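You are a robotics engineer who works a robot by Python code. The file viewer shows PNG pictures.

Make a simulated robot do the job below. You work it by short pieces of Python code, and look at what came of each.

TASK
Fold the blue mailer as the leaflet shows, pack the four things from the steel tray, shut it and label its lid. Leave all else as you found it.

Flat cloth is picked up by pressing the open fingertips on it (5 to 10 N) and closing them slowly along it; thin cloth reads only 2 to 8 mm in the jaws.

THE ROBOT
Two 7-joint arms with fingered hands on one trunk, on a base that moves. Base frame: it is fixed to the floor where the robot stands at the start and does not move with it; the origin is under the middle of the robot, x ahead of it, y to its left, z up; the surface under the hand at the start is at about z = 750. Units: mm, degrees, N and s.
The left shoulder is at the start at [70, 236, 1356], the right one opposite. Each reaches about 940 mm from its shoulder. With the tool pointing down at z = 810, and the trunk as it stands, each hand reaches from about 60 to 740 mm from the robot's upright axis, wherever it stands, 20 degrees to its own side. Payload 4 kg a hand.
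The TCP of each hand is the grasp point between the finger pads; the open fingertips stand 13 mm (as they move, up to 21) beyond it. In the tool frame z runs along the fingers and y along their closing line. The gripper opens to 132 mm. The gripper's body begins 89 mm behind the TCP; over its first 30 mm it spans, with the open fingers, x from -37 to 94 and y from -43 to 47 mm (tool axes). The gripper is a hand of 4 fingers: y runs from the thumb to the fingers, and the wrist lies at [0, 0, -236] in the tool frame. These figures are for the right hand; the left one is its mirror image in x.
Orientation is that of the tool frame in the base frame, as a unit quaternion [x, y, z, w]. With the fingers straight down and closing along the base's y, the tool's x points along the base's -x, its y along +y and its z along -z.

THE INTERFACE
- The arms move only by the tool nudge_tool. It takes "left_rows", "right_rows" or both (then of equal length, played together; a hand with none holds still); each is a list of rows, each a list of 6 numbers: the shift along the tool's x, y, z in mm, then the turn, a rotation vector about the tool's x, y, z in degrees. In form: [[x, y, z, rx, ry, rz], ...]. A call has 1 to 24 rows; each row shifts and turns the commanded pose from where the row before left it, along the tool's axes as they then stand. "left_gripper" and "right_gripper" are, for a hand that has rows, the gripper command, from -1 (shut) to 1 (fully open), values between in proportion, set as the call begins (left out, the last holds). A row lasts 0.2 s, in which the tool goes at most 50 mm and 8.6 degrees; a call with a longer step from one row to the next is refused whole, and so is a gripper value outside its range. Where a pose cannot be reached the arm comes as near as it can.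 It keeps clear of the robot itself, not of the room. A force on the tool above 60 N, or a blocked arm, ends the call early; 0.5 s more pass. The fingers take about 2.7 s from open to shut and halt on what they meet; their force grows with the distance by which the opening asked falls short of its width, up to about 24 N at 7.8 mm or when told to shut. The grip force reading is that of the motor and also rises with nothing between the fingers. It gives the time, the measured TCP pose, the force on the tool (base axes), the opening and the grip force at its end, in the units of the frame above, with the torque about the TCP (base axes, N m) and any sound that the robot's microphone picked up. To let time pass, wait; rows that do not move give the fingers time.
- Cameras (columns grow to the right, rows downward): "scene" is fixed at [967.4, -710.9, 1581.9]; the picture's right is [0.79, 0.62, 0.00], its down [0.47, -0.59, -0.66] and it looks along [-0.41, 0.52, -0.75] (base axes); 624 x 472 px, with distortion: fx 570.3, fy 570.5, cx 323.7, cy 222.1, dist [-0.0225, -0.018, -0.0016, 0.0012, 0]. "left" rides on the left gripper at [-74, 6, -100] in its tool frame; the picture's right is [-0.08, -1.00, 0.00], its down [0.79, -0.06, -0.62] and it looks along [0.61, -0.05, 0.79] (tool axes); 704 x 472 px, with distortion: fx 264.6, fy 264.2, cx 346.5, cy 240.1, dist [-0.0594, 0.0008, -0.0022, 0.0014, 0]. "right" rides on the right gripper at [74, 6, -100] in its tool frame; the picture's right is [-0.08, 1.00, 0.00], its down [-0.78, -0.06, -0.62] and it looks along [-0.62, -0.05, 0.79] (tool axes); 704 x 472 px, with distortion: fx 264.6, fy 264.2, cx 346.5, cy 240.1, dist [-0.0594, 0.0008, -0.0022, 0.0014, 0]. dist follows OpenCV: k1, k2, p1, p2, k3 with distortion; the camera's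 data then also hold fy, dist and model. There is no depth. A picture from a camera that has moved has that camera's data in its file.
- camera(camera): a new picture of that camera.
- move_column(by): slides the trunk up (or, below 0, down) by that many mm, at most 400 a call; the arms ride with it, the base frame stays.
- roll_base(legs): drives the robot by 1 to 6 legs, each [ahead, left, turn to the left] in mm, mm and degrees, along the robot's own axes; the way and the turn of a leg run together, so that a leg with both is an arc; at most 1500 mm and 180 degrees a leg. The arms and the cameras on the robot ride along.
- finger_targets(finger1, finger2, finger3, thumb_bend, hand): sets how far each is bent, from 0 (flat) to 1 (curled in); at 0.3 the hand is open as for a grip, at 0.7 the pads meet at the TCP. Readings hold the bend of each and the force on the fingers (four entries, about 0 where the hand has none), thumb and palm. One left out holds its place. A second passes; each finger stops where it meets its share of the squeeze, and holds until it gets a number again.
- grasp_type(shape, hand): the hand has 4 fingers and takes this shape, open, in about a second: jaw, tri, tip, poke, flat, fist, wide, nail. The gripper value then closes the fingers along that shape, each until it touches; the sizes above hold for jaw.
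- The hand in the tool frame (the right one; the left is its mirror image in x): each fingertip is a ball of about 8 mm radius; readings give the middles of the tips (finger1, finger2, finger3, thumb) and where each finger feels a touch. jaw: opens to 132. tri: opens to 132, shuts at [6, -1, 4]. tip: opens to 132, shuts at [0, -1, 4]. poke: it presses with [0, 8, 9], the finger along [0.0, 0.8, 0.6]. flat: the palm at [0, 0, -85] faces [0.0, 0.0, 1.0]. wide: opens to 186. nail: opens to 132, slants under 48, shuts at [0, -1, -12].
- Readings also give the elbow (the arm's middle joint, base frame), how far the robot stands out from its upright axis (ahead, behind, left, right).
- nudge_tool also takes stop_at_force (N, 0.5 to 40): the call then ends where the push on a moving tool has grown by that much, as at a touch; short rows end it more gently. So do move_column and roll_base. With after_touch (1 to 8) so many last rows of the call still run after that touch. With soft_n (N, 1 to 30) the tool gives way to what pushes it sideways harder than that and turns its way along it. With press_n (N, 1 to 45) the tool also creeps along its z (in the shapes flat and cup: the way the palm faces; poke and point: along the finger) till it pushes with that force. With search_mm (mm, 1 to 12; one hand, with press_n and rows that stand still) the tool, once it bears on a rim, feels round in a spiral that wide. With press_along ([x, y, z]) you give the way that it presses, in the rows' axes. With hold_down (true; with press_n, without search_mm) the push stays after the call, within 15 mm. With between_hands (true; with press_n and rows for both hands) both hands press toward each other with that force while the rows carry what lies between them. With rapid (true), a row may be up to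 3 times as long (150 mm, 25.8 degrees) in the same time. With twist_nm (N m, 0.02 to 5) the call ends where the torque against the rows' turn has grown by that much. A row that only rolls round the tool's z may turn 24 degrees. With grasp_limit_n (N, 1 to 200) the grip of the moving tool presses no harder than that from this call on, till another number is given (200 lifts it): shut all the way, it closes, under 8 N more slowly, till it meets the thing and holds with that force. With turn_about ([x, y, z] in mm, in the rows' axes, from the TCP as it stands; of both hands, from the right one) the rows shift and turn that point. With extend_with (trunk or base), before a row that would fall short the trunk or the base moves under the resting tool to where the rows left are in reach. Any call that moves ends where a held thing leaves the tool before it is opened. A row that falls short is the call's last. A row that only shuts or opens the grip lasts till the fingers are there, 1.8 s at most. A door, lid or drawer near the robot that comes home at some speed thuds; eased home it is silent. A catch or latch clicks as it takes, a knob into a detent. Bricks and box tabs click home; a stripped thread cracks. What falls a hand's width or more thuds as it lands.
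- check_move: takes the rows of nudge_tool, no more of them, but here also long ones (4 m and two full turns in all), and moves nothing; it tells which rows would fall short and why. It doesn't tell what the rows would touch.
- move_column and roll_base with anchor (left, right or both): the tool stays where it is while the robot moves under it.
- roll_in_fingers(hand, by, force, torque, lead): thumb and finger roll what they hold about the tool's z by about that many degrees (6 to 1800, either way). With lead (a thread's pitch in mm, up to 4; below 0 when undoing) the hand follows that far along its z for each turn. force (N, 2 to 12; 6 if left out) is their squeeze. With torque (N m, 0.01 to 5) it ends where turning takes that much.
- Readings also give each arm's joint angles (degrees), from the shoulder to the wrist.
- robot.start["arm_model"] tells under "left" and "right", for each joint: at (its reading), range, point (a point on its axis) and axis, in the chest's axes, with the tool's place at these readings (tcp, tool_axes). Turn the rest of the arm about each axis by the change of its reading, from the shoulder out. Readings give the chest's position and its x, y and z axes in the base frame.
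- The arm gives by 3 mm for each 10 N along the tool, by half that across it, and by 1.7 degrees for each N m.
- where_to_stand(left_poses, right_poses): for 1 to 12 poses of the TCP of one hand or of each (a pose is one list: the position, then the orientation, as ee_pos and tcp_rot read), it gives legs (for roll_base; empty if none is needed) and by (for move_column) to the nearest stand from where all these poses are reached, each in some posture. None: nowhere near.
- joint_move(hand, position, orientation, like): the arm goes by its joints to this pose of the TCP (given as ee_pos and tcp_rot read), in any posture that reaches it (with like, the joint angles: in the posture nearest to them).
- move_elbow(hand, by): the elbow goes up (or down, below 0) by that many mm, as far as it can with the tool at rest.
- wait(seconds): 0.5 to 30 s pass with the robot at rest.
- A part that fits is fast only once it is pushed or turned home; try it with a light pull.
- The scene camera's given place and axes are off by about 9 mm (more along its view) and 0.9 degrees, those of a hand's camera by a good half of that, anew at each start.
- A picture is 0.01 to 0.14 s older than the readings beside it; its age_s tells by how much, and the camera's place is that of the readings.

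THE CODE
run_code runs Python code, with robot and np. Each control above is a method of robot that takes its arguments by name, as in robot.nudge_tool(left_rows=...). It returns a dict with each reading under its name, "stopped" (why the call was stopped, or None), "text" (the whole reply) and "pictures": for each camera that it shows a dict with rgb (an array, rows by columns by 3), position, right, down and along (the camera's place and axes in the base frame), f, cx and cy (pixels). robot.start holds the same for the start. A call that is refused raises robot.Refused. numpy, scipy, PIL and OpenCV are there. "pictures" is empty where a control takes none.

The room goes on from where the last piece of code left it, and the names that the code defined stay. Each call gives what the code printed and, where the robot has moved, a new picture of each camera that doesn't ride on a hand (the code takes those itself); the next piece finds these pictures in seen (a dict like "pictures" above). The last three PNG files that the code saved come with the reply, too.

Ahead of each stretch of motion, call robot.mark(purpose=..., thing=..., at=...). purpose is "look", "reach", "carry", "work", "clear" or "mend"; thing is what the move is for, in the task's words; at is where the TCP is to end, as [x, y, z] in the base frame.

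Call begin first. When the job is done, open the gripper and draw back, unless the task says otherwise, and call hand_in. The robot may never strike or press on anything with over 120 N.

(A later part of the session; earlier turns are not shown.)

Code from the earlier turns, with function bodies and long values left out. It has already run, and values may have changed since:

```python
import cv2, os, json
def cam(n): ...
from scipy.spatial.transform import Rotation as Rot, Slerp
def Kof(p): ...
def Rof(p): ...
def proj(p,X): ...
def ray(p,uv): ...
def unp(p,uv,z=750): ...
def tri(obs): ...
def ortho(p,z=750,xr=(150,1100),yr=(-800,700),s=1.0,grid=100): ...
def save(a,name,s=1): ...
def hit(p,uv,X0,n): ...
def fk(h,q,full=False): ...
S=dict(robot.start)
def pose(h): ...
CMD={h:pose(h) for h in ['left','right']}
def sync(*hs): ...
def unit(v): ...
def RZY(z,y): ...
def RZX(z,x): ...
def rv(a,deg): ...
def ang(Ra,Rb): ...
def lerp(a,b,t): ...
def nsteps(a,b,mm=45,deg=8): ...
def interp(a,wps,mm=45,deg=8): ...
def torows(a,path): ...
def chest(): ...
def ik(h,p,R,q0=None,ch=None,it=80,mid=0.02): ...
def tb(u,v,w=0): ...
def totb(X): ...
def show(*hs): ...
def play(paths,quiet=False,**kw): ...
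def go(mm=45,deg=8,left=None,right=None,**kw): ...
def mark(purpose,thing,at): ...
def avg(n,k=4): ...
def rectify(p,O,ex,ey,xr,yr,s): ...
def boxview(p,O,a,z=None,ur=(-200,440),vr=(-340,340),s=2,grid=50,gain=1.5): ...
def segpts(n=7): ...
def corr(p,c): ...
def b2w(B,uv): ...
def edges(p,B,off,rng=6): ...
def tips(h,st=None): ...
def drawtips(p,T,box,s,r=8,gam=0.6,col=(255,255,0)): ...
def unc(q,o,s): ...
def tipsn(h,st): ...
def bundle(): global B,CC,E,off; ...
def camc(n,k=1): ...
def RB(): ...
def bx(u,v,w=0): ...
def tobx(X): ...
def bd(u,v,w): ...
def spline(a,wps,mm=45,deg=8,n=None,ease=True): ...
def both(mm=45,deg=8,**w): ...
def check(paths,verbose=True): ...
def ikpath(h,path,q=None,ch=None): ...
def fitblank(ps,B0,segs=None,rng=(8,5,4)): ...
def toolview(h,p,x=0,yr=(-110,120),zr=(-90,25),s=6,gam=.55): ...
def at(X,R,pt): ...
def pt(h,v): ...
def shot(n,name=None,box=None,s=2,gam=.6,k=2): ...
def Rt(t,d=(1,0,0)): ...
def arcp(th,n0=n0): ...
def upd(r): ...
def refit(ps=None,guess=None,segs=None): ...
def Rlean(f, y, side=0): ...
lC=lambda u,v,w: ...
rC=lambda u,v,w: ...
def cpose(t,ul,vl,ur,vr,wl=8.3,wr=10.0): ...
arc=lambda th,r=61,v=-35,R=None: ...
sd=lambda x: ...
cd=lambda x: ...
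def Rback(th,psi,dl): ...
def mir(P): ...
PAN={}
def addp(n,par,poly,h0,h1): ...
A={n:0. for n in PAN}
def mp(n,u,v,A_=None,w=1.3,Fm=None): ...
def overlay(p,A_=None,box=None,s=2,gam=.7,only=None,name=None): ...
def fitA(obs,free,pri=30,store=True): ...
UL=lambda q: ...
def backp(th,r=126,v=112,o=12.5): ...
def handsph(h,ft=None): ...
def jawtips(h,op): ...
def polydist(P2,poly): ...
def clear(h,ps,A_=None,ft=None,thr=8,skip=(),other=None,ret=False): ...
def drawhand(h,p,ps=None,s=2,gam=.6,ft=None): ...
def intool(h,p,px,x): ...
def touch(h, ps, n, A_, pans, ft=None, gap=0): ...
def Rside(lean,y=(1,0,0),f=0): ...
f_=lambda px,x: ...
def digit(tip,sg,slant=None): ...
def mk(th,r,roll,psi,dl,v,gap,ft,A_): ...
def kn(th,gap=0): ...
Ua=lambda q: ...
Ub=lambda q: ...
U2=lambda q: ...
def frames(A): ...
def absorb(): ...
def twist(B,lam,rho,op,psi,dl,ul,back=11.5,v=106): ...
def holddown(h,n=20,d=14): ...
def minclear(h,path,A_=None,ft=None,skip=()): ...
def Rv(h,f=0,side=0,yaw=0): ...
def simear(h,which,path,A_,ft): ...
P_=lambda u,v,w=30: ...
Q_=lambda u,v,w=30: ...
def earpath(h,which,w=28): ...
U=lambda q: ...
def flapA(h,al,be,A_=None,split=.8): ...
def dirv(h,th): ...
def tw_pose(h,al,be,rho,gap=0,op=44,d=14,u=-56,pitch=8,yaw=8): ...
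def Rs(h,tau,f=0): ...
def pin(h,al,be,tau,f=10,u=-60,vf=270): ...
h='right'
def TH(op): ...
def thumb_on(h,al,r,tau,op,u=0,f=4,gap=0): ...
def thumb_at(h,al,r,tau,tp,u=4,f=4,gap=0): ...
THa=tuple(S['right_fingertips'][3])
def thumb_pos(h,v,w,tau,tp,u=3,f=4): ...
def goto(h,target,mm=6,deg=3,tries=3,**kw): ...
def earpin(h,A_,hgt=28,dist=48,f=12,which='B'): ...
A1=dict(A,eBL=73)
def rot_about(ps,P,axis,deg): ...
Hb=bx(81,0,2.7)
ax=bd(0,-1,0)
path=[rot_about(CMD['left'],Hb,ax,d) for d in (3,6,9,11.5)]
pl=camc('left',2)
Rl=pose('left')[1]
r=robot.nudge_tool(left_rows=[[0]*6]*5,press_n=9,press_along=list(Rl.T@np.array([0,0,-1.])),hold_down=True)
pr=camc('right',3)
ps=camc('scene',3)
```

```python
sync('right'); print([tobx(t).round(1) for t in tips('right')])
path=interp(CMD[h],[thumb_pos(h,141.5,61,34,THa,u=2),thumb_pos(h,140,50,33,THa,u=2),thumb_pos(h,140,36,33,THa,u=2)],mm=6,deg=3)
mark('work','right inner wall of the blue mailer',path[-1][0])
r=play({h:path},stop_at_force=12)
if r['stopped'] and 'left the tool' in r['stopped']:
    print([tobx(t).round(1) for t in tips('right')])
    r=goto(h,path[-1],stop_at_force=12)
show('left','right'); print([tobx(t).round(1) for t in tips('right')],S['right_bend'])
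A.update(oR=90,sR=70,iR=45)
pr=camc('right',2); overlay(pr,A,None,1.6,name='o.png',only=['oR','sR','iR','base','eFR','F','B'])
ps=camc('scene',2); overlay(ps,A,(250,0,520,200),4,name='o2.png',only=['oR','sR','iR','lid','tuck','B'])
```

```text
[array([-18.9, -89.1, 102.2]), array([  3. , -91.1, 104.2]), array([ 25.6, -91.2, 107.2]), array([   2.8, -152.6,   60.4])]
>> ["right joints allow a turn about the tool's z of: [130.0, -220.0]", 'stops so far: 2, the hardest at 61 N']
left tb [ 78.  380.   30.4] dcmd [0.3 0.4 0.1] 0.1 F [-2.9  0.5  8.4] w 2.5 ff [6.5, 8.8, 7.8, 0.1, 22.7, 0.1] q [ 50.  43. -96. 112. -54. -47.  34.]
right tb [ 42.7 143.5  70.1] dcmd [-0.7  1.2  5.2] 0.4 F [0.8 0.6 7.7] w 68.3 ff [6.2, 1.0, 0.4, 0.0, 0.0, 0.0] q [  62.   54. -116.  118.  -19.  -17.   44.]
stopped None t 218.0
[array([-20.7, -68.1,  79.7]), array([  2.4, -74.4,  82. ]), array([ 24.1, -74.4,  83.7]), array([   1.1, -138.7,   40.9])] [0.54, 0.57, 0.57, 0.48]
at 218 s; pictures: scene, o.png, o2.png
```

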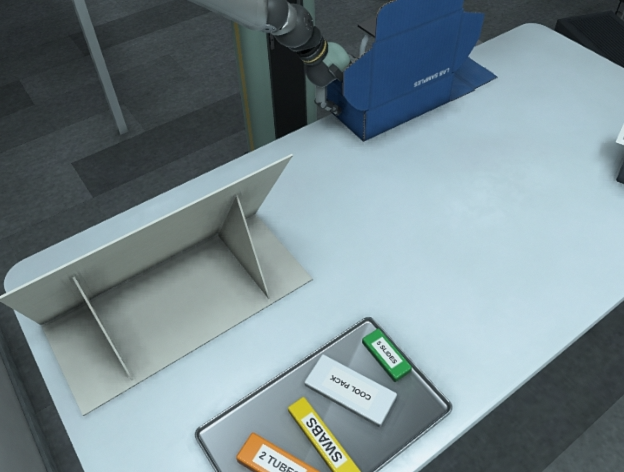

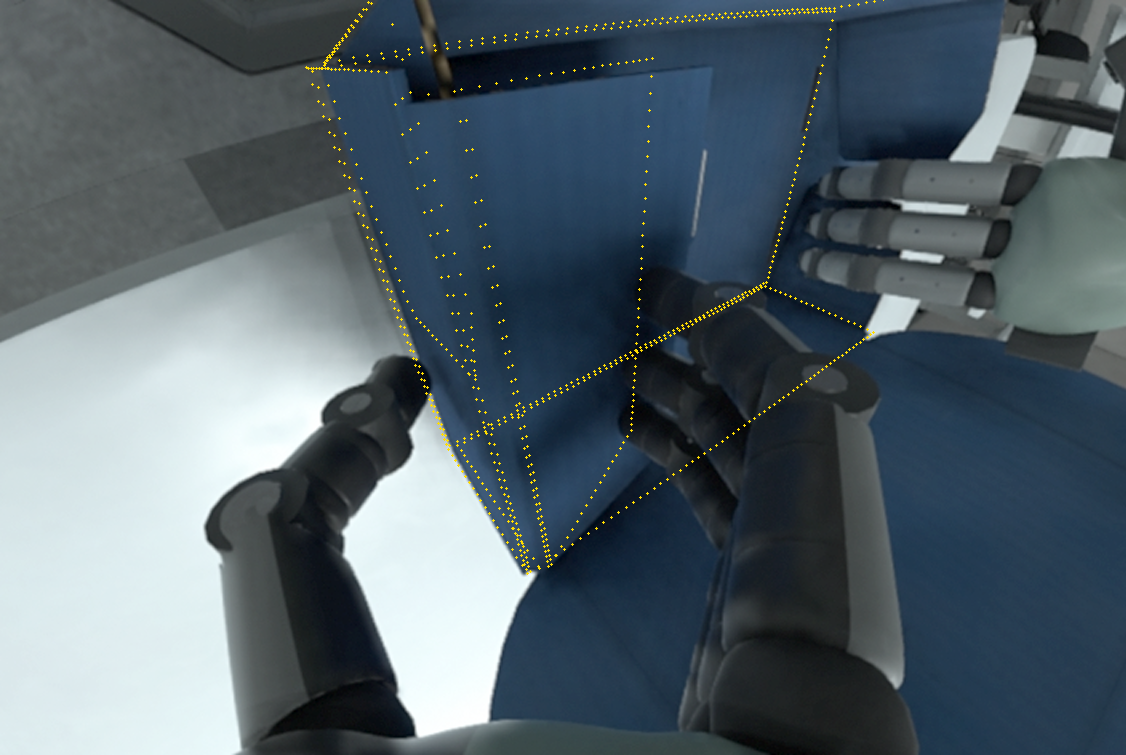

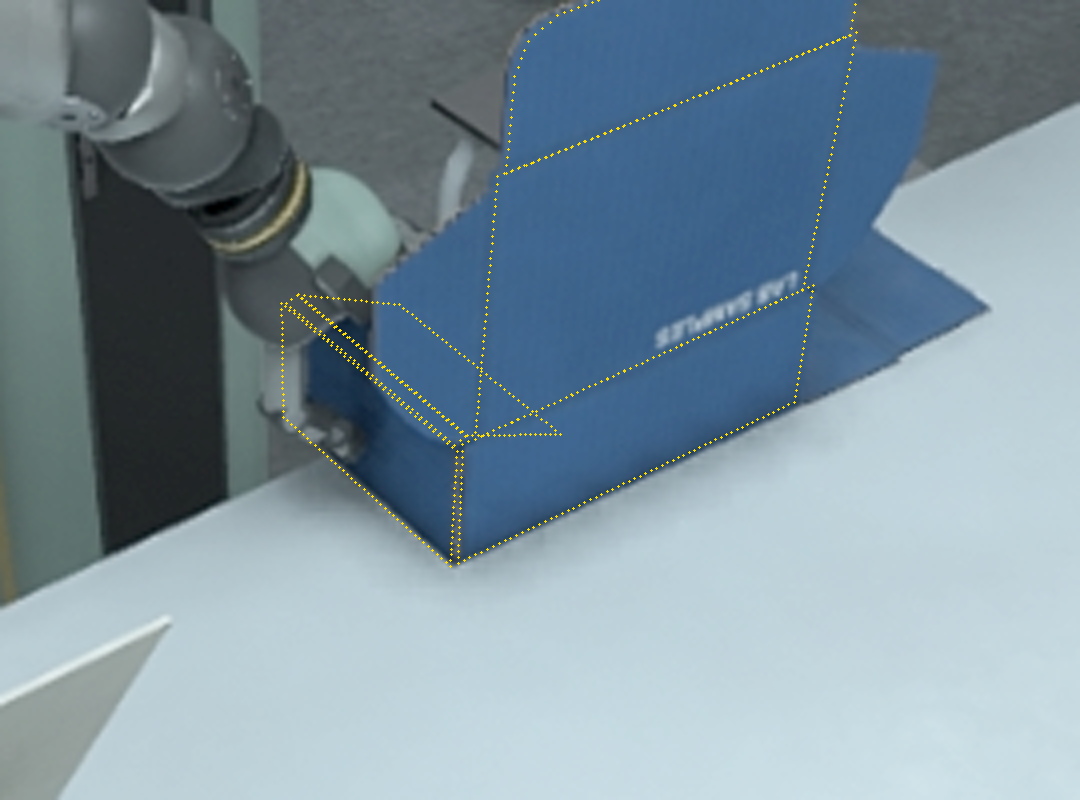

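```python
pr=camc('right',5)
A.update(oR=90,sR=70,iR=34,eFR=90)
def zoomov(p,A_,box,s,only,name,gam=.45):
    a=p['rgb'][box[1]:box[3],box[0]:box[2]]; a=np.clip((a/255.)**gam*255*1.0,0,255).astype(np.uint8)
    a=np.ascontiguousarray(cv2.resize(a,None,fx=s,fy=s,interpolation=cv2.INTER_CUBIC))
    cols=[(255,255,0),(255,0,0),(0,255,0),(255,0,255),(0,255,255),(255,128,0)]
    for n,c in zip(only,cols*2):
        P=PAN[n][1]
        for w in (0,2.7):
            for i in range(len(P)):
                for t in np.linspace(0,1,60):
                    q=P[i]*(1-t)+P[(i+1)%len(P)]*t
                    x=np.array(proj(p,mp(n,q[0],q[1],A_,w=w))).ravel()[:2]
                    if np.all(np.abs(x)<5000): cv2.circle(a,(int((x[0]-box[0]+.5)*s),int((x[1]-box[1]+.5)*s)),1,c,-1)
    save(a,name,1)
zoomov(pr,A,(190,0,330,100),8,['oR','sR','iR','eFR','F'],'o.png')
save(np.clip((pr['rgb'][270:400,280:460]/255.)**.35*255,0,255).astype(np.uint8),'r.png',6)
pl=camc('left',4); save(np.clip((pl['rgb'][230:472,0:200]/255.)**.35*255,0,255).astype(np.uint8),'l.png',4)
```

```text
at 218 s; pictures: o.png, r.png, l.png
```

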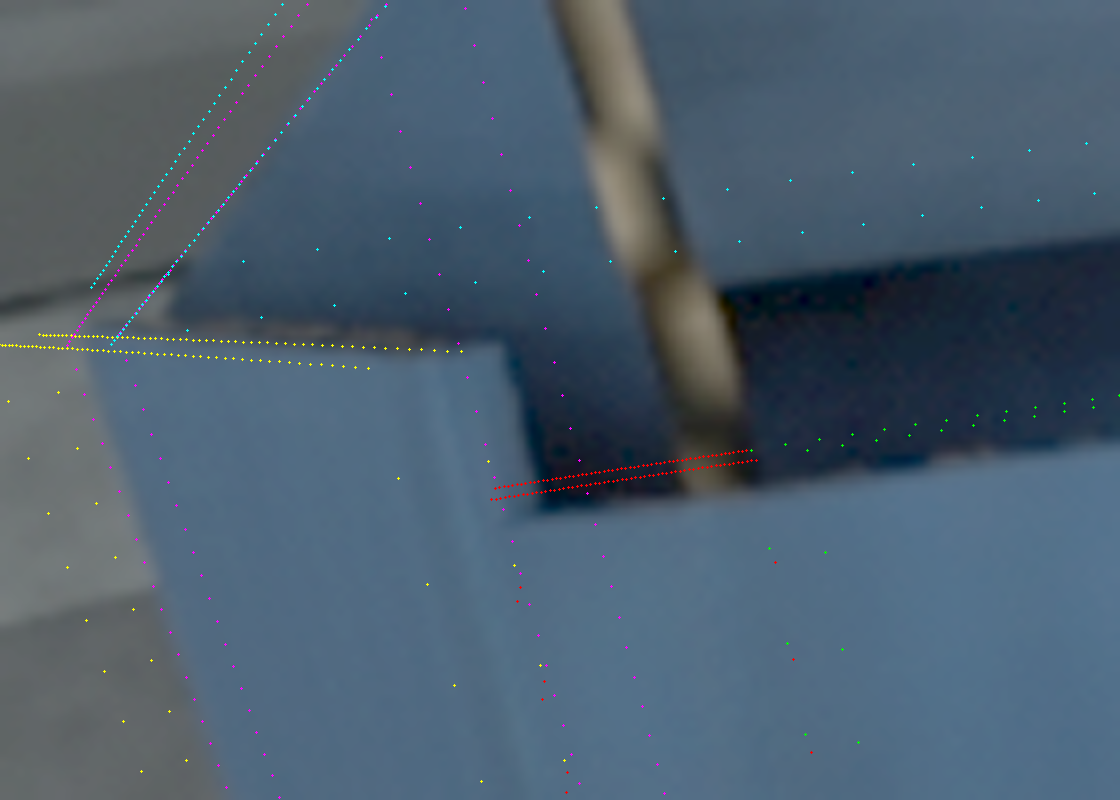

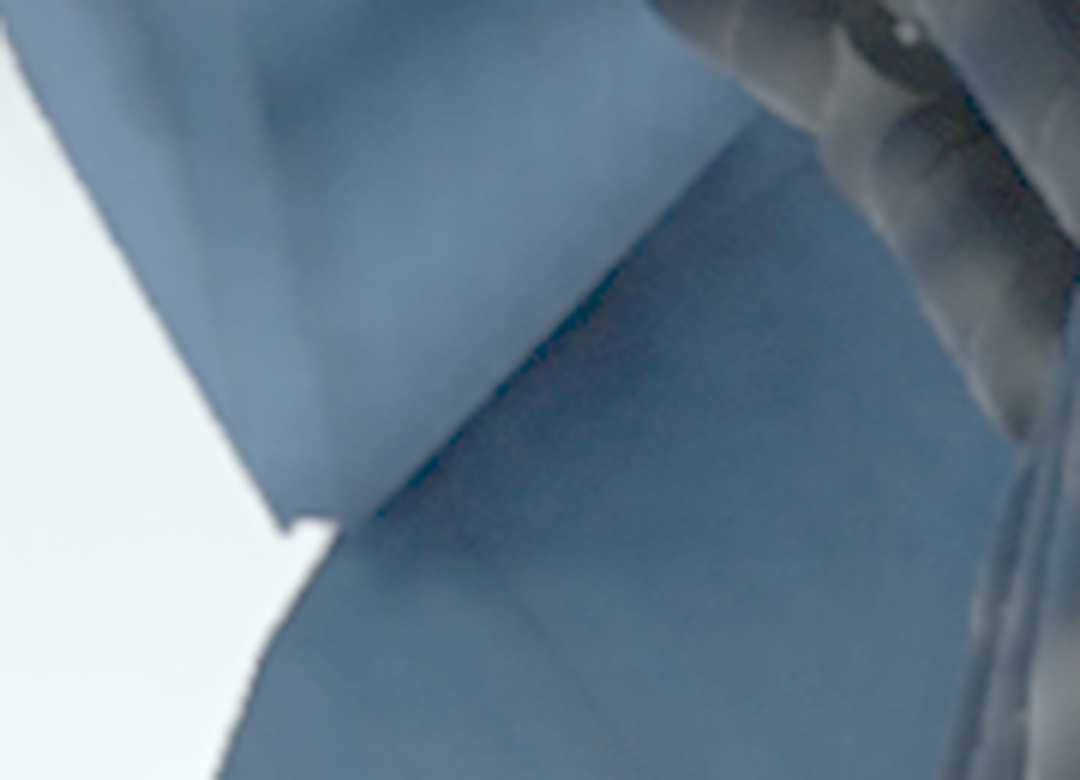

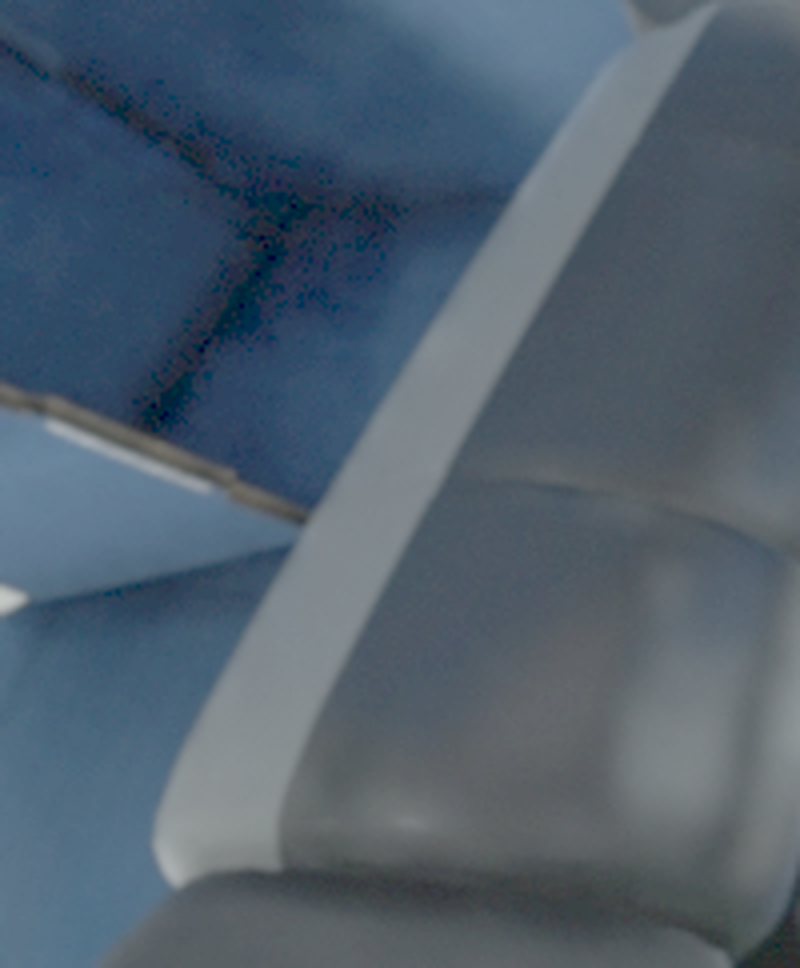

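```python
p=(CMD[h][0]+bd(0,-2,-12),CMD[h][1])
r=play({h:interp(CMD[h],[p],mm=3)},stop_at_force=10)
show('left','right'); print([tobx(t).round(1) for t in tips('right')],S['right_bend'])
pr=camc('right',3); overlay(pr,A,None,1.6,name='o.png',only=['oR','sR','iR','base','eFR','F','B'])
ps=camc('scene',2); overlay(ps,A,(250,0,520,200),4,name='o2.png',only=['oR','lid','tuck','B'])
```

```text
>> ["right joints allow a turn about the tool's z of: [140.0, -220.0]", 'stops so far: 2, the hardest at 61 N']
left tb [ 78.1 380.   30.4] dcmd [0.4 0.4 0.1] 0.1 F [-1.5 -0.6  7.8] w 2.8 ff [6.4, 8.8, 8.0, 0.0, 22.6, 0.0] q [ 50.  43. -96. 112. -54. -47.  34.]
right tb [ 42.4 140.1  55.3] dcmd [-0.9 -0.2  2.4] 0.1 F [-0.3  0.9  1.6] w 65.6 ff [1.6, 0.5, 0.1, 0.0, 0.1, 0.0] q [  60.   53. -116.  116.  -18.  -17.   42.]
stopped None t 219.5
[array([-20.9, -74.1,  63.8]), array([  1.2, -78.5,  66.4]), array([ 24.5, -79.7,  68.1]), array([   1. , -142.2,   26.4])] [0.55, 0.57, 0.57, 0.48]
at 220 s; pictures: scene, o.png, o2.png
```

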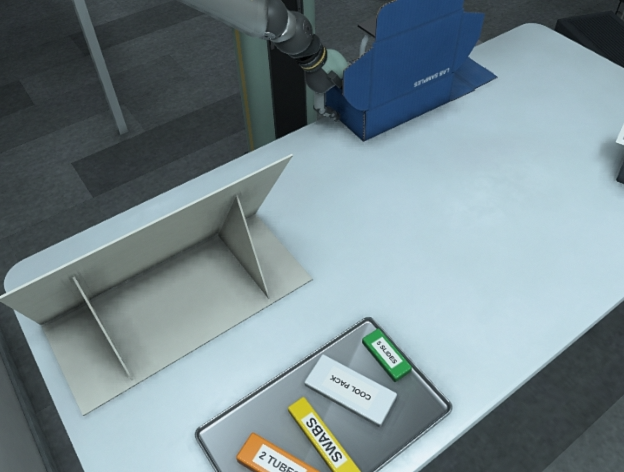

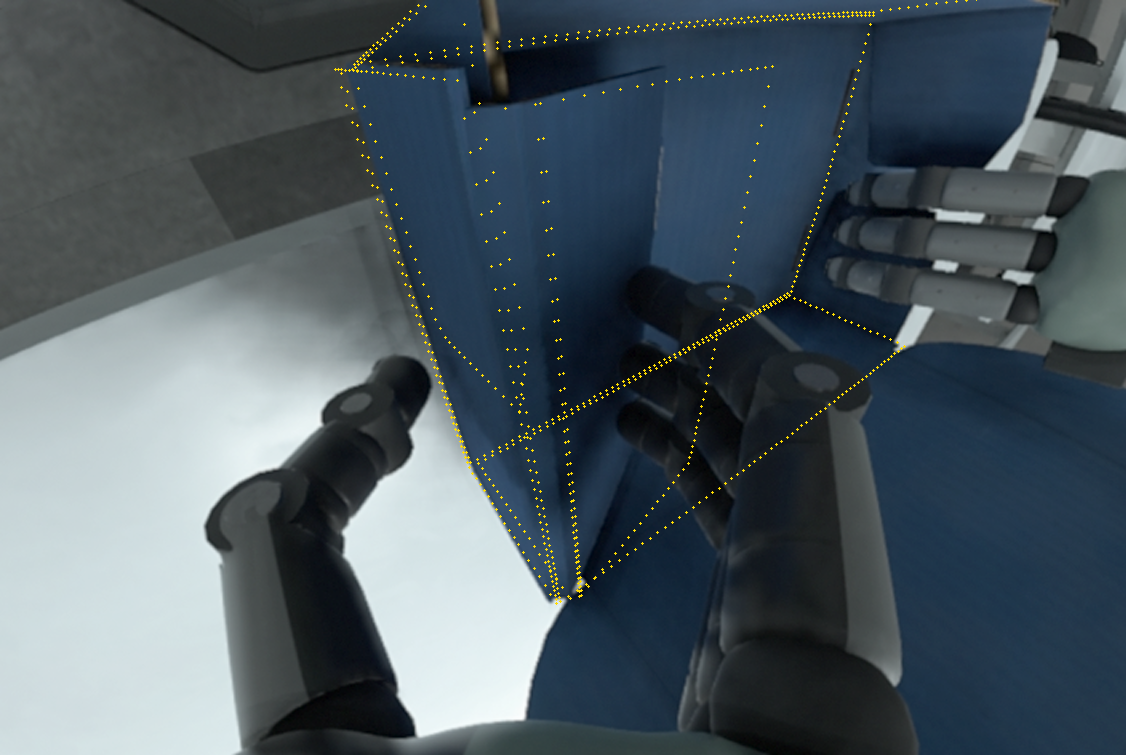

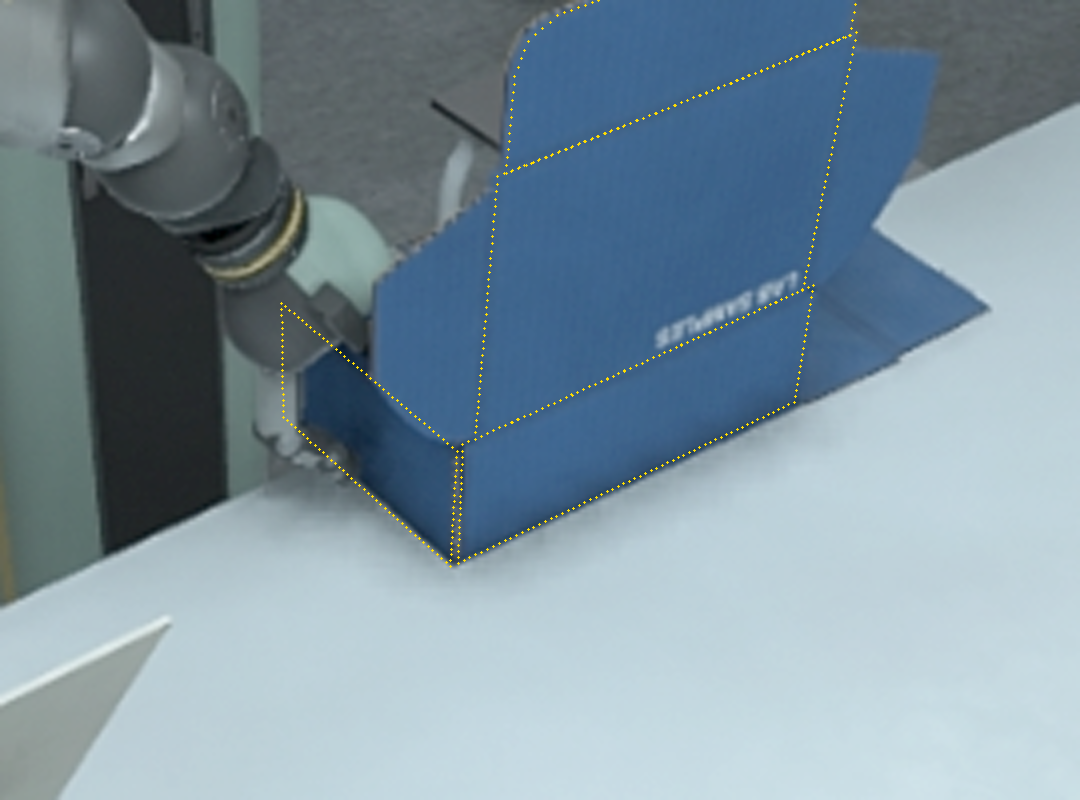

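```python
A.update(dv=2.0,dyaw=-0.6,du=0.5); absorb()
mark('work','right inner wall of the blue mailer',thumb_pos(h,139.5,36,4,THa,u=0)[0])
r=robot.finger_targets(finger1=.71,finger2=.71,finger3=.71,hand='right'); upd(r)
show('right'); print([tobx(t).round(1) for t in tips('right')],S['right_bend'])
sync('right')
r=goto(h,thumb_pos(h,139.5,35,4,THa,u=0),mm=9,deg=5,stop_at_force=12)
show('left','right'); print([tobx(t).round(1) for t in tips('right')],S['right_bend'],S['right_fingertips'])
A.update(oR=90,sR=85,iR=70,eFR=90)
pr=camc('right',3); overlay(pr,A,None,1.6,name='o.png',only=['oR','sR','iR','base','eFR','F','B'])
```

```text
box [ 45.2 247.8   0.2] -16.808930520158864
right tb [ 42.6 141.6  55.6] dcmd [-0.7  1.3  2.7] 0.1 F [1.3 6.3 1.5] w 46.9 ff [0.0, 2.9, 3.0, 0.1, 0.0, 0.1] q [  60.   53. -116.  116.  -18.  -17.   42.]
stopped None t 220.8
[array([-20.6, -95. ,  56.5]), array([  1.5, -96.9,  56.4]), array([ 25.3, -97.2,  57.7]), array([   2.3, -142.7,   26.6])] [0.69, 0.7, 0.7, 0.48]
>> ["right joints allow a turn about the tool's z of: [100.0, -270.0]", 'stops so far: 2, the hardest at 61 N']
left tb [ 80.2 378.1  29.3] dcmd [ 2.5 -1.5 -1. ] 0.2 F [-0.6 -1.6  8.6] w 2.8 ff [6.1, 9.0, 8.9, 0.1, 21.8, 0.0] q [ 50.  44. -96. 112. -54. -47.  33.]
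right tb [ 40.  151.7  39.7] dcmd [-1.3 -2.6 -2.9] 0.2 F [ 0.2  2.5 -0.3] w 42.4 ff [0.8, 1.8, 0.3, 0.1, 1.2, 0.0] q [  67.   26. -114.  112.  -59.  -36.   83.]
stopped None t 223.4
[array([-23.6, -89.6,  36.5]), array([ -0.4, -91. ,  37.7]), array([ 21.4, -90.8,  37. ]), array([  -1.1, -142.5,   32.6])] [0.72, 0.72, 0.71, 0.48] [[22.5, 6.4, 1.9], [-0.7, 5.1, 2.2], [-22.4, 5.2, 4.4], [0.1, -46.7, 3.8]]
at 224 s; pictures: scene, o.png
```

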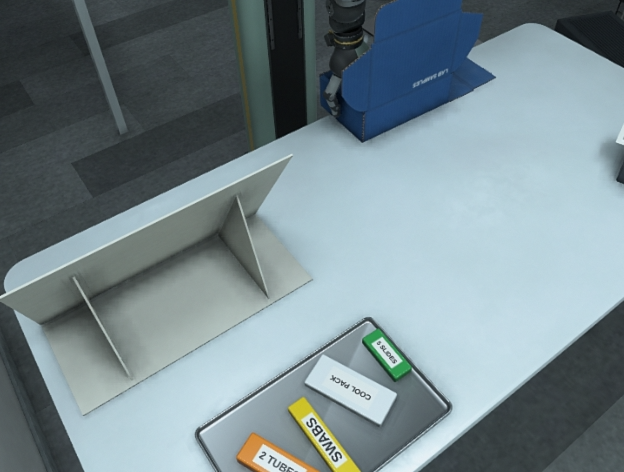

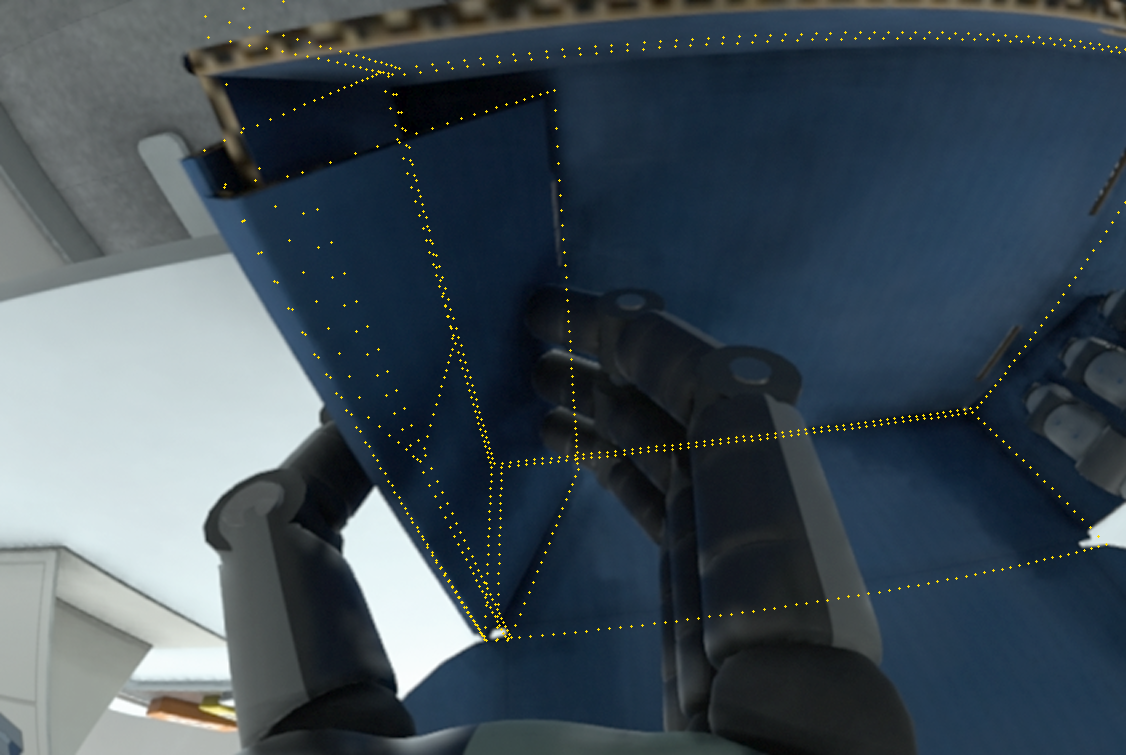

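```python
r=robot.finger_targets(finger1=.93,finger2=.93,finger3=.93,hand='right'); upd(r)
def snd(r): print([l for l in r['text'].split('\n') if any(k in l.lower() for k in ('sound','click','heard','thud','crack'))])
snd(r); show('right'); print([tobx(t).round(1) for t in tips('right')],S['right_bend'])
r=robot.wait(seconds=0.6); upd(r); snd(r)
show('left','right'); print([tobx(t).round(1) for t in tips('right')],S['right_bend'],S['right_fingertips'])
A.update(oR=90,sR=90,iR=90,eFR=90)
pr=camc('right',3); overlay(pr,A,None,1.6,name='o.png',only=['oR','sR','iR','base','F','B'],gam=.5)
```

```text
[]
right tb [ 39.8 151.9  39.8] dcmd [-1.4 -2.3 -2.8] 0.2 F [2.  3.9 0.4] w 35.7 ff [3.2, 1.5, 0.8, 0.0, 1.5, 0.1] q [  67.   26. -114.  112.  -59.  -36.   83.]
stopped None t 224.5
[array([-24.5, -97.5,  40.4]), array([ -1.4, -98.2,  40.1]), array([ 22.2, -98.8,  39.9]), array([  -1.3, -142.3,   32.7])] [0.76, 0.75, 0.75, 0.48]
[]
left tb [ 80.2 378.2  29.3] dcmd [ 2.5 -1.4 -1. ] 0.2 F [-0.6 -2.1  9.4] w 2.8 ff [6.0, 9.0, 9.0, 0.0, 21.8, 0.0] q [ 50.  44. -96. 112. -54. -47.  33.]
right tb [ 39.8 151.9  39.8] dcmd [-1.4 -2.3 -2.8] 0.2 F [0.8 3.4 0.9] w 35.7 ff [3.2, 1.6, 0.7, 0.0, 1.5, 0.0] q [  67.   26. -114.  112.  -59.  -36.   83.]
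stopped None t 225.1
[array([-24.5, -97.5,  40.4]), array([ -1.4, -98.2,  40.1]), array([ 22.2, -98.8,  39.9]), array([  -1.4, -142.3,   32.7])] [0.76, 0.75, 0.75, 0.48] [[22.9, -1.5, -2.5], [-0.1, -2.2, -0.6], [-23.6, -2.8, 1.1], [0.1, -46.7, 3.8]]
at 225 s; pictures: scene, o.png
```

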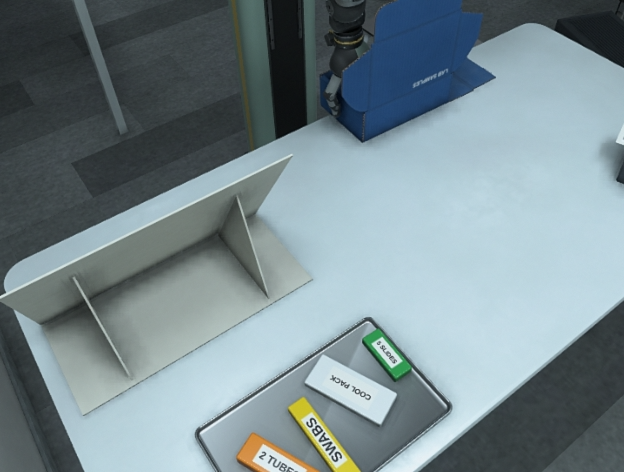

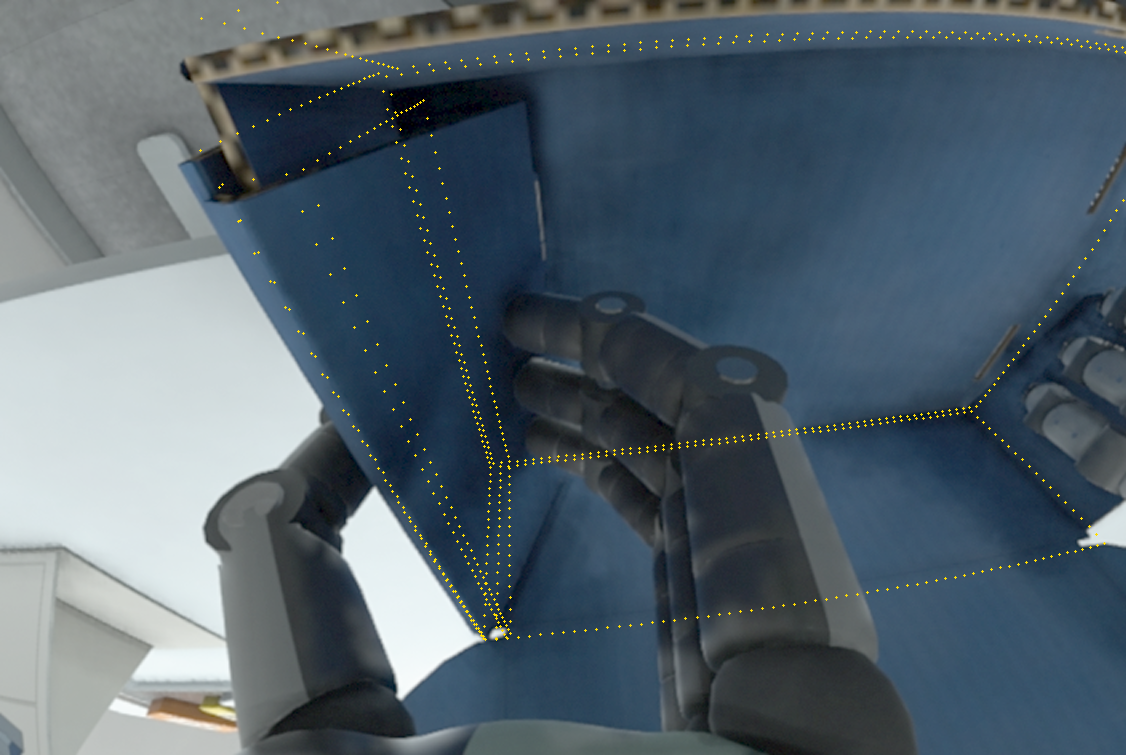

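```python
sync('right')
p=at(bx(-1,-120.5,36),Rs(h,2,4),(0,-5,4))
print(tobx(CMD[h][0]),tobx(p[0]))
path=[lerp(CMD[h],p,t) for t in (.08,.25,.45,.65,.85,1,1,1)]
mark('work','right inner wall of the blue mailer',p[0])
r=play({h:path},right_gripper=-1,grasp_limit_n=200); snd(r)
show('left','right'); print([tobx(t).round(1) for t in tips('right')],S['right_bend'],S['right_fingertips'])
pr=camc('right',3); overlay(pr,A,None,1.6,name='o.png',only=['oR','sR','iR','base','F','B'],gam=.5)
```

```text
[ -1.4 -95.9  39.6] [  -1.3 -115.6   40.2]
>> ["right joints allow a turn about the tool's z of: [100.0, -270.0]", 'stops so far: 2, the hardest at 61 N']
[]
left tb [ 80.1 377.9  30.3] dcmd [ 2.4 -1.7  0. ] 0.6 F [-0.6 -4.9  7.9] w 1.9 ff [4.0, 7.9, 12.6, 0.0, 19.3, 0.1] q [ 50.  43. -96. 112. -53. -47.  33.]
right tb [ 41.1 137.9  42.3] dcmd [1.9 5.6 1.9] 0.5 F [2.1 8.5 0. ] w 21.8 ff [6.8, 7.7, 9.5, 0.0, 15.9, 0.1] q [  67.   28. -115.  113.  -60.  -36.   83.]
stopped None t 227.0
[array([ -22.9, -110. ,   38.3]), array([   0.9, -109.6,   38.8]), array([  23.3, -109.6,   40.2]), array([   0.5, -145.9,   37.8])] [0.74, 0.73, 0.73, 0.54] [[23.5, -0.2, 2.0], [-0.3, 0.2, 3.3], [-22.7, 0.2, 3.6], [0.1, -36.1, 2.8]]
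at 227 s; pictures: scene, o.png
```

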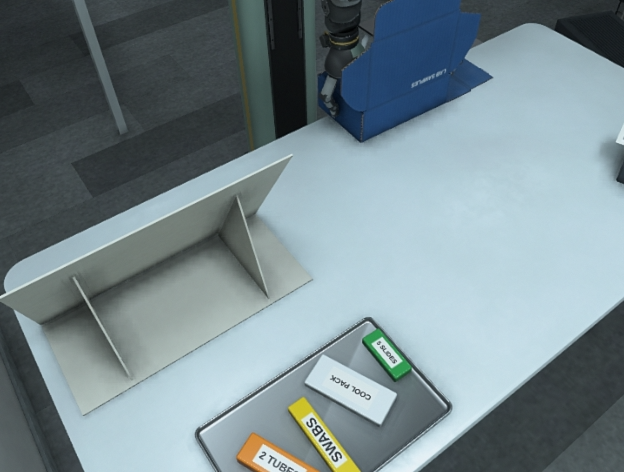

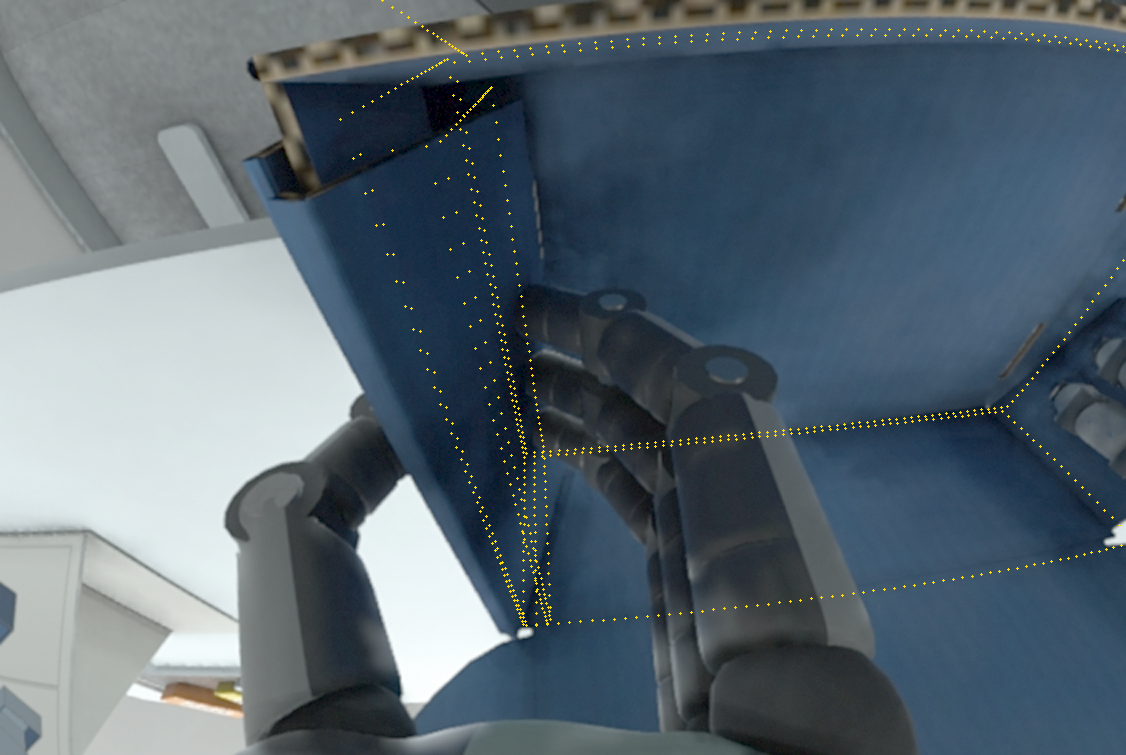

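```python
p=(CMD[h][0]+bd(0,7,-21),CMD[h][1])
r=play({h:interp(CMD[h],[p],mm=4.5)+[p,p]},stop_at_force=30); snd(r)
show('left','right'); print([tobx(t).round(1) for t in tips('right')],S['right_bend'],S['right_fingertips'])
pr=camc('right',3); overlay(pr,A,None,1.6,name='o.png',only=['base','F','B'],gam=.5)
```

```text
>> ["right joints allow a turn about the tool's z of: [100.0, -270.0]", 'stops so far: 2, the hardest at 61 N', "stopped in row 6 (right hand): the force on the tool changed by as much as was asked; the commanded pose now lies on the row's line, as far along as the tool got"]
[]
left tb [ 80.3 378.1  30.5] dcmd [ 2.6 -1.5  0.2] 0.4 F [-2.1 -4.5 10. ] w 1.9 ff [4.7, 8.3, 12.1, 0.0, 21.1, 0.0] q [ 50.  43. -96. 112. -54. -47.  33.]
right tb [ 42.  141.2  36. ] dcmd [0. 0. 0.] 0.0 F [ 0.7 -0.3  3.6] w 23.2 ff [4.7, 6.5, 8.5, 0.0, 19.1, 0.0] q [  67.   26. -116.  111.  -60.  -37.   83.]
stopped stopped in row 6 (right hand): the force on the tool changed by as much as was asked; the commanded pose now lies on the row's line, as far along as the tool got t 228.7
[array([ -21.9, -108.7,   32.1]), array([   2.3, -108.5,   32.1]), array([  24. , -108.3,   34.9]), array([   1.3, -144.2,   31.1])] [0.74, 0.74, 0.74, 0.53] [[23.3, -2.1, 1.7], [-0.8, -2.1, 3.7], [-22.7, -1.9, 2.7], [0.4, -37.8, 3.5]]
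at 229 s; pictures: scene, o.png
```

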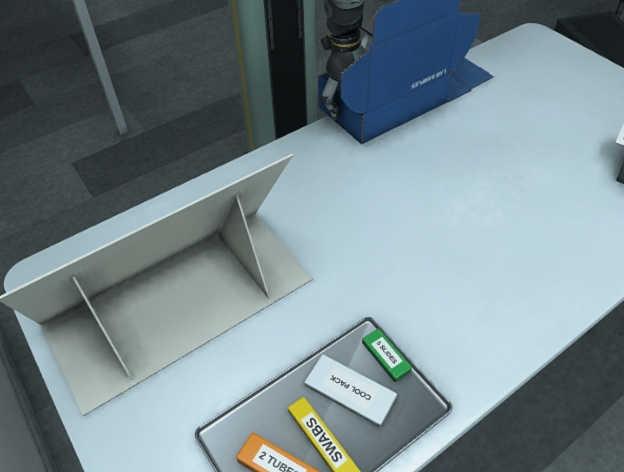

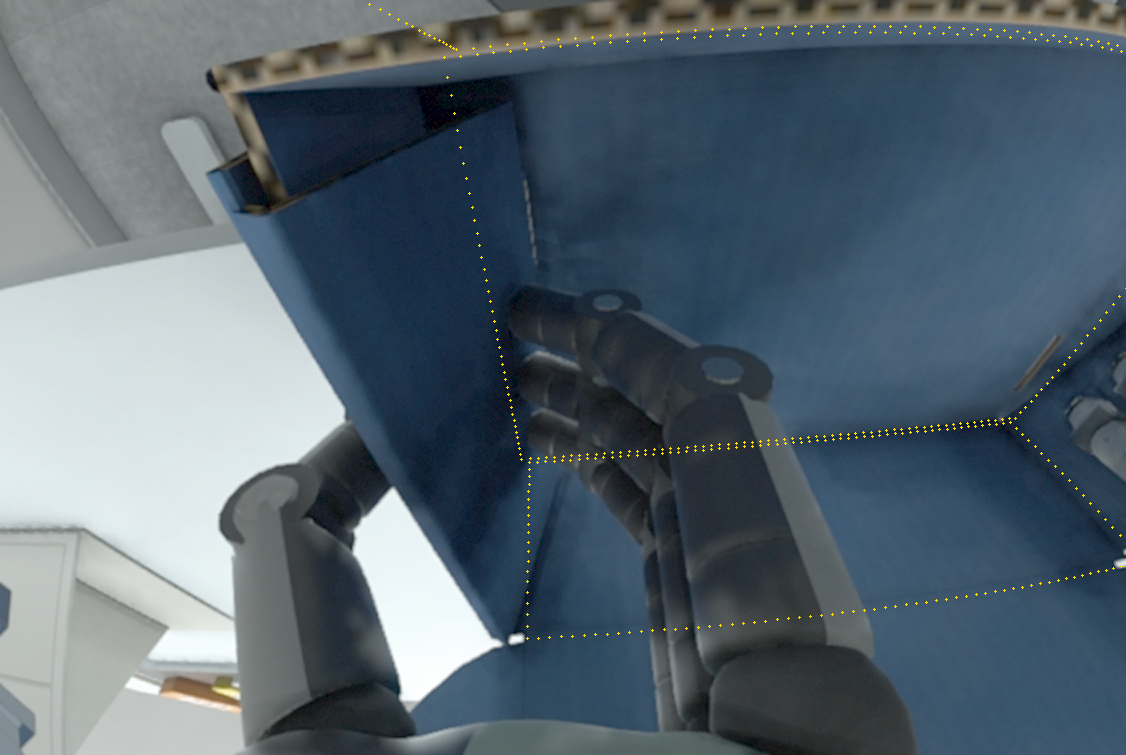

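```python
pr=camc('right',6)
save(np.clip((pr['rgb'][20:200,120:360]/255.)**.4*255,0,255).astype(np.uint8),'r.png',5)
save(np.clip((pr['rgb'][250:420,290:400]/255.)**.35*255,0,255).astype(np.uint8),'r2.png',6)
pl=camc('left',6); save(np.clip((pl['rgb'][150:472,0:200]/255.)**.35*255,0,255).astype(np.uint8),'l.png',3)
```

```text
at 229 s; pictures: r.png, r2.png, l.png
```

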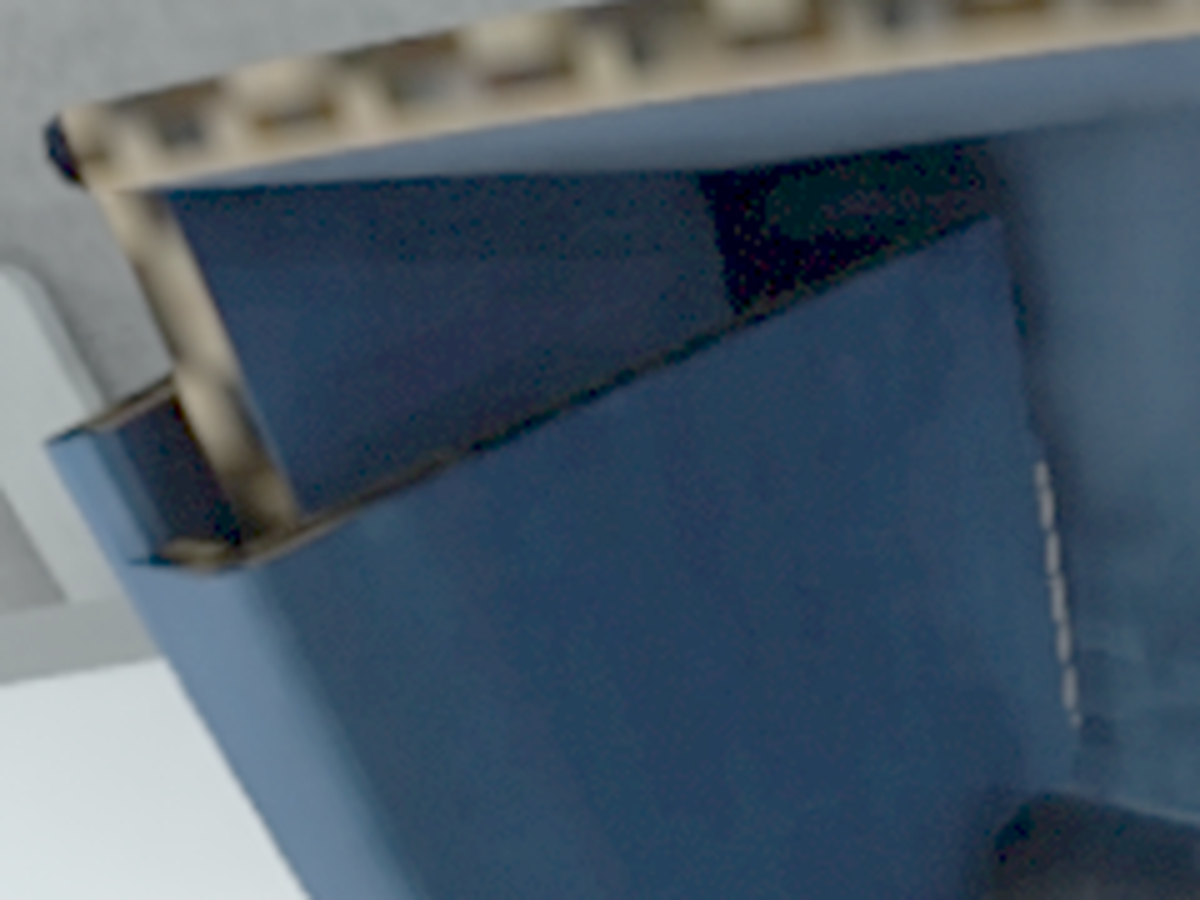

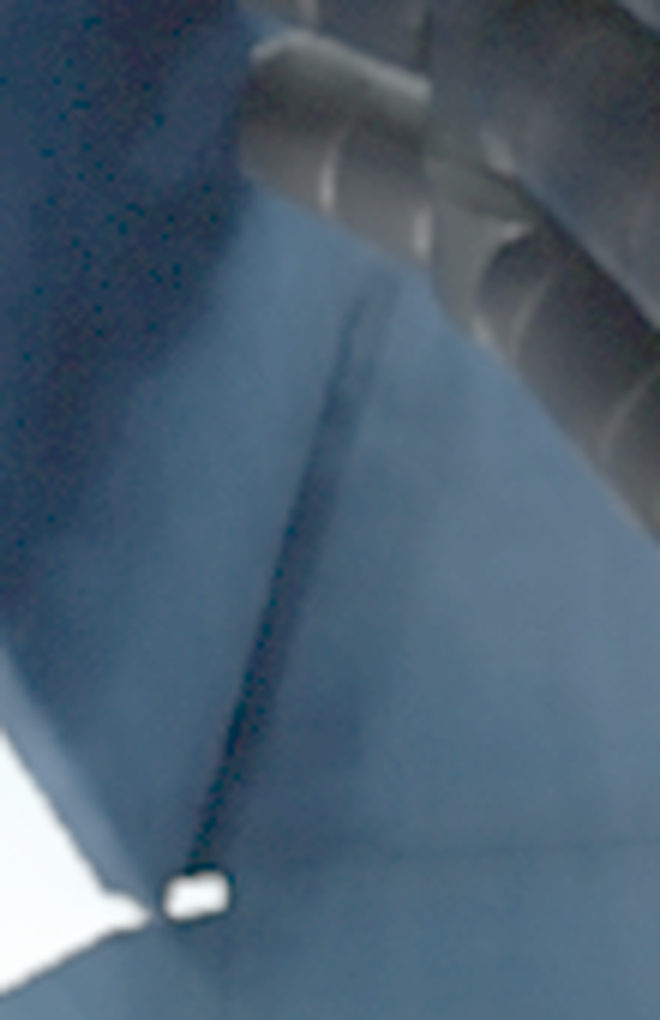

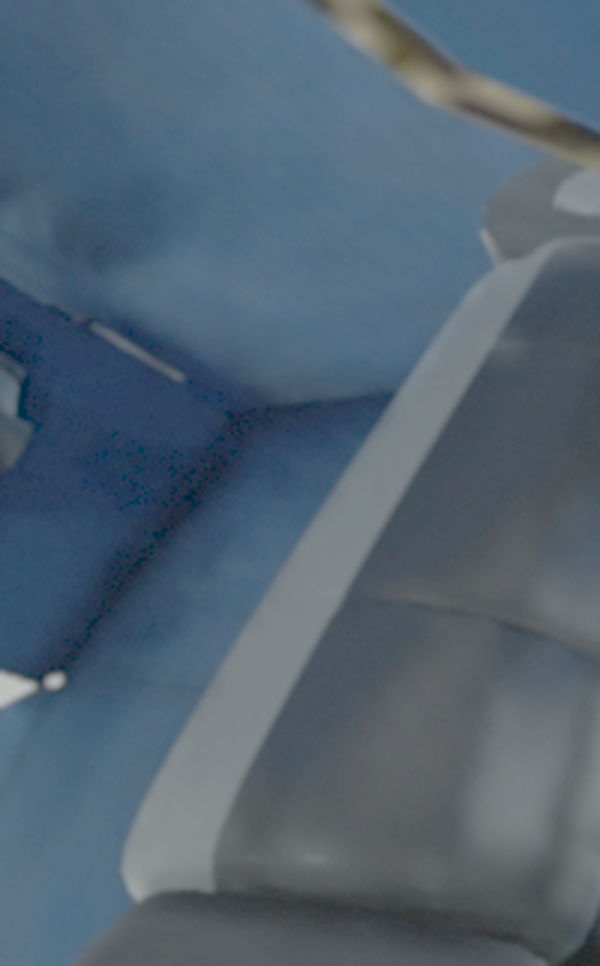

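```python
from scipy.optimize import least_squares
def fit2(obs,free,A0,pri=40):
    def f(x):
        A_=dict(A0,**dict(zip(free,x))); res=[]
        for p,n,u,v,w,px,*wt in obs:
            res+=list((np.array(proj(p,mp(n,u,v,A_,w=w))).ravel()[:2]-np.array(px))*(wt[0] if wt else 1))
        return np.r_[res,(x-np.array([A0[k] for k in free]))/pri]
    s=least_squares(f,np.array([A0[k] for k in free],float))
    print({k:round(v,1) for k,v in zip(free,s.x)}); print(s.fun[:2*len(obs)].reshape(-1,2).round(1).tolist())
    return dict(A0,**dict(zip(free,s.x)))
z=lambda x,y:(120+x/5-.5,20+y/5-.5)
obs=[(pr,'oR',-80,-204.7,0,z(48,442)),(pr,'oR',-80,-204.7,2.7,z(122,428)),
 (pr,'iR',-76.6,-212.2,0,z(240,570),.5),(pr,'iR',-73.2,-287.2,0,z(1000,218)),
 (pr,'F',-155.6,-123.2,2.7,z(135,190)),(pr,'base',79,123.2,2.7,(1005/1.6,420/1.6),.5),
 (pr,'iR',-57,-289.5,-.5,z(1042,462),.5),(pr,'iR',-27,-289.5,-.5,z(1075,722),.5),
 (pr,'eFR',-82,-124,2.7,z(700,172),.5),(pr,'B',158,-115,2.7,(290+228/6,250+872/6))]
A3=fit2(obs,['du','dv','dyaw','F','oR','sR','iR'],dict(A,sR=70,iR=95,oR=86))
zoomov(pr,A3,(120,20,360,200),5,['oR','sR','iR','eFR','F','base'],'o.png',gam=.4)
for n,v in (('oR',-204.7),('sR',-212.2),('iR',-287.2),('iR',-291)):
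    A4=dict(A3,du=0,dv=0,dyaw=0); print(n,v,tobx(mp(n,0,v,A4,w=2.7)).round(1),tobx(mp(n,0,v,A4,w=0)).round(1))
```

```text
{'du': np.float64(1.2), 'dv': np.float64(-9.2), 'dyaw': np.float64(0.9), 'F': np.float64(84.5), 'oR': np.float64(90.3), 'sR': np.float64(30.9), 'iR': np.float64(133.9)}
[[0.0, -0.6], [-0.5, -0.2], [0.8, 1.3], [-0.4, -0.3], [-0.3, 0.1], [-2.0, 0.1], [-0.1, -2.4], [0.6, 4.6], [-0.0, -1.9], [1.7, 4.1]]
oR -204.7 [   0.  -126.3   80.7] [   0.  -129.    80.7]
sR -212.2 [  -0.  -122.4   87.1] [   0.  -124.7   88.5]
iR -287.2 [   0.  -103.1   14.6] [  -0.  -100.5   15.3]
iR -291 [  -0.  -102.1   11. ] [  0.  -99.5  11.7]
at 229 s; pictures: o.png
```

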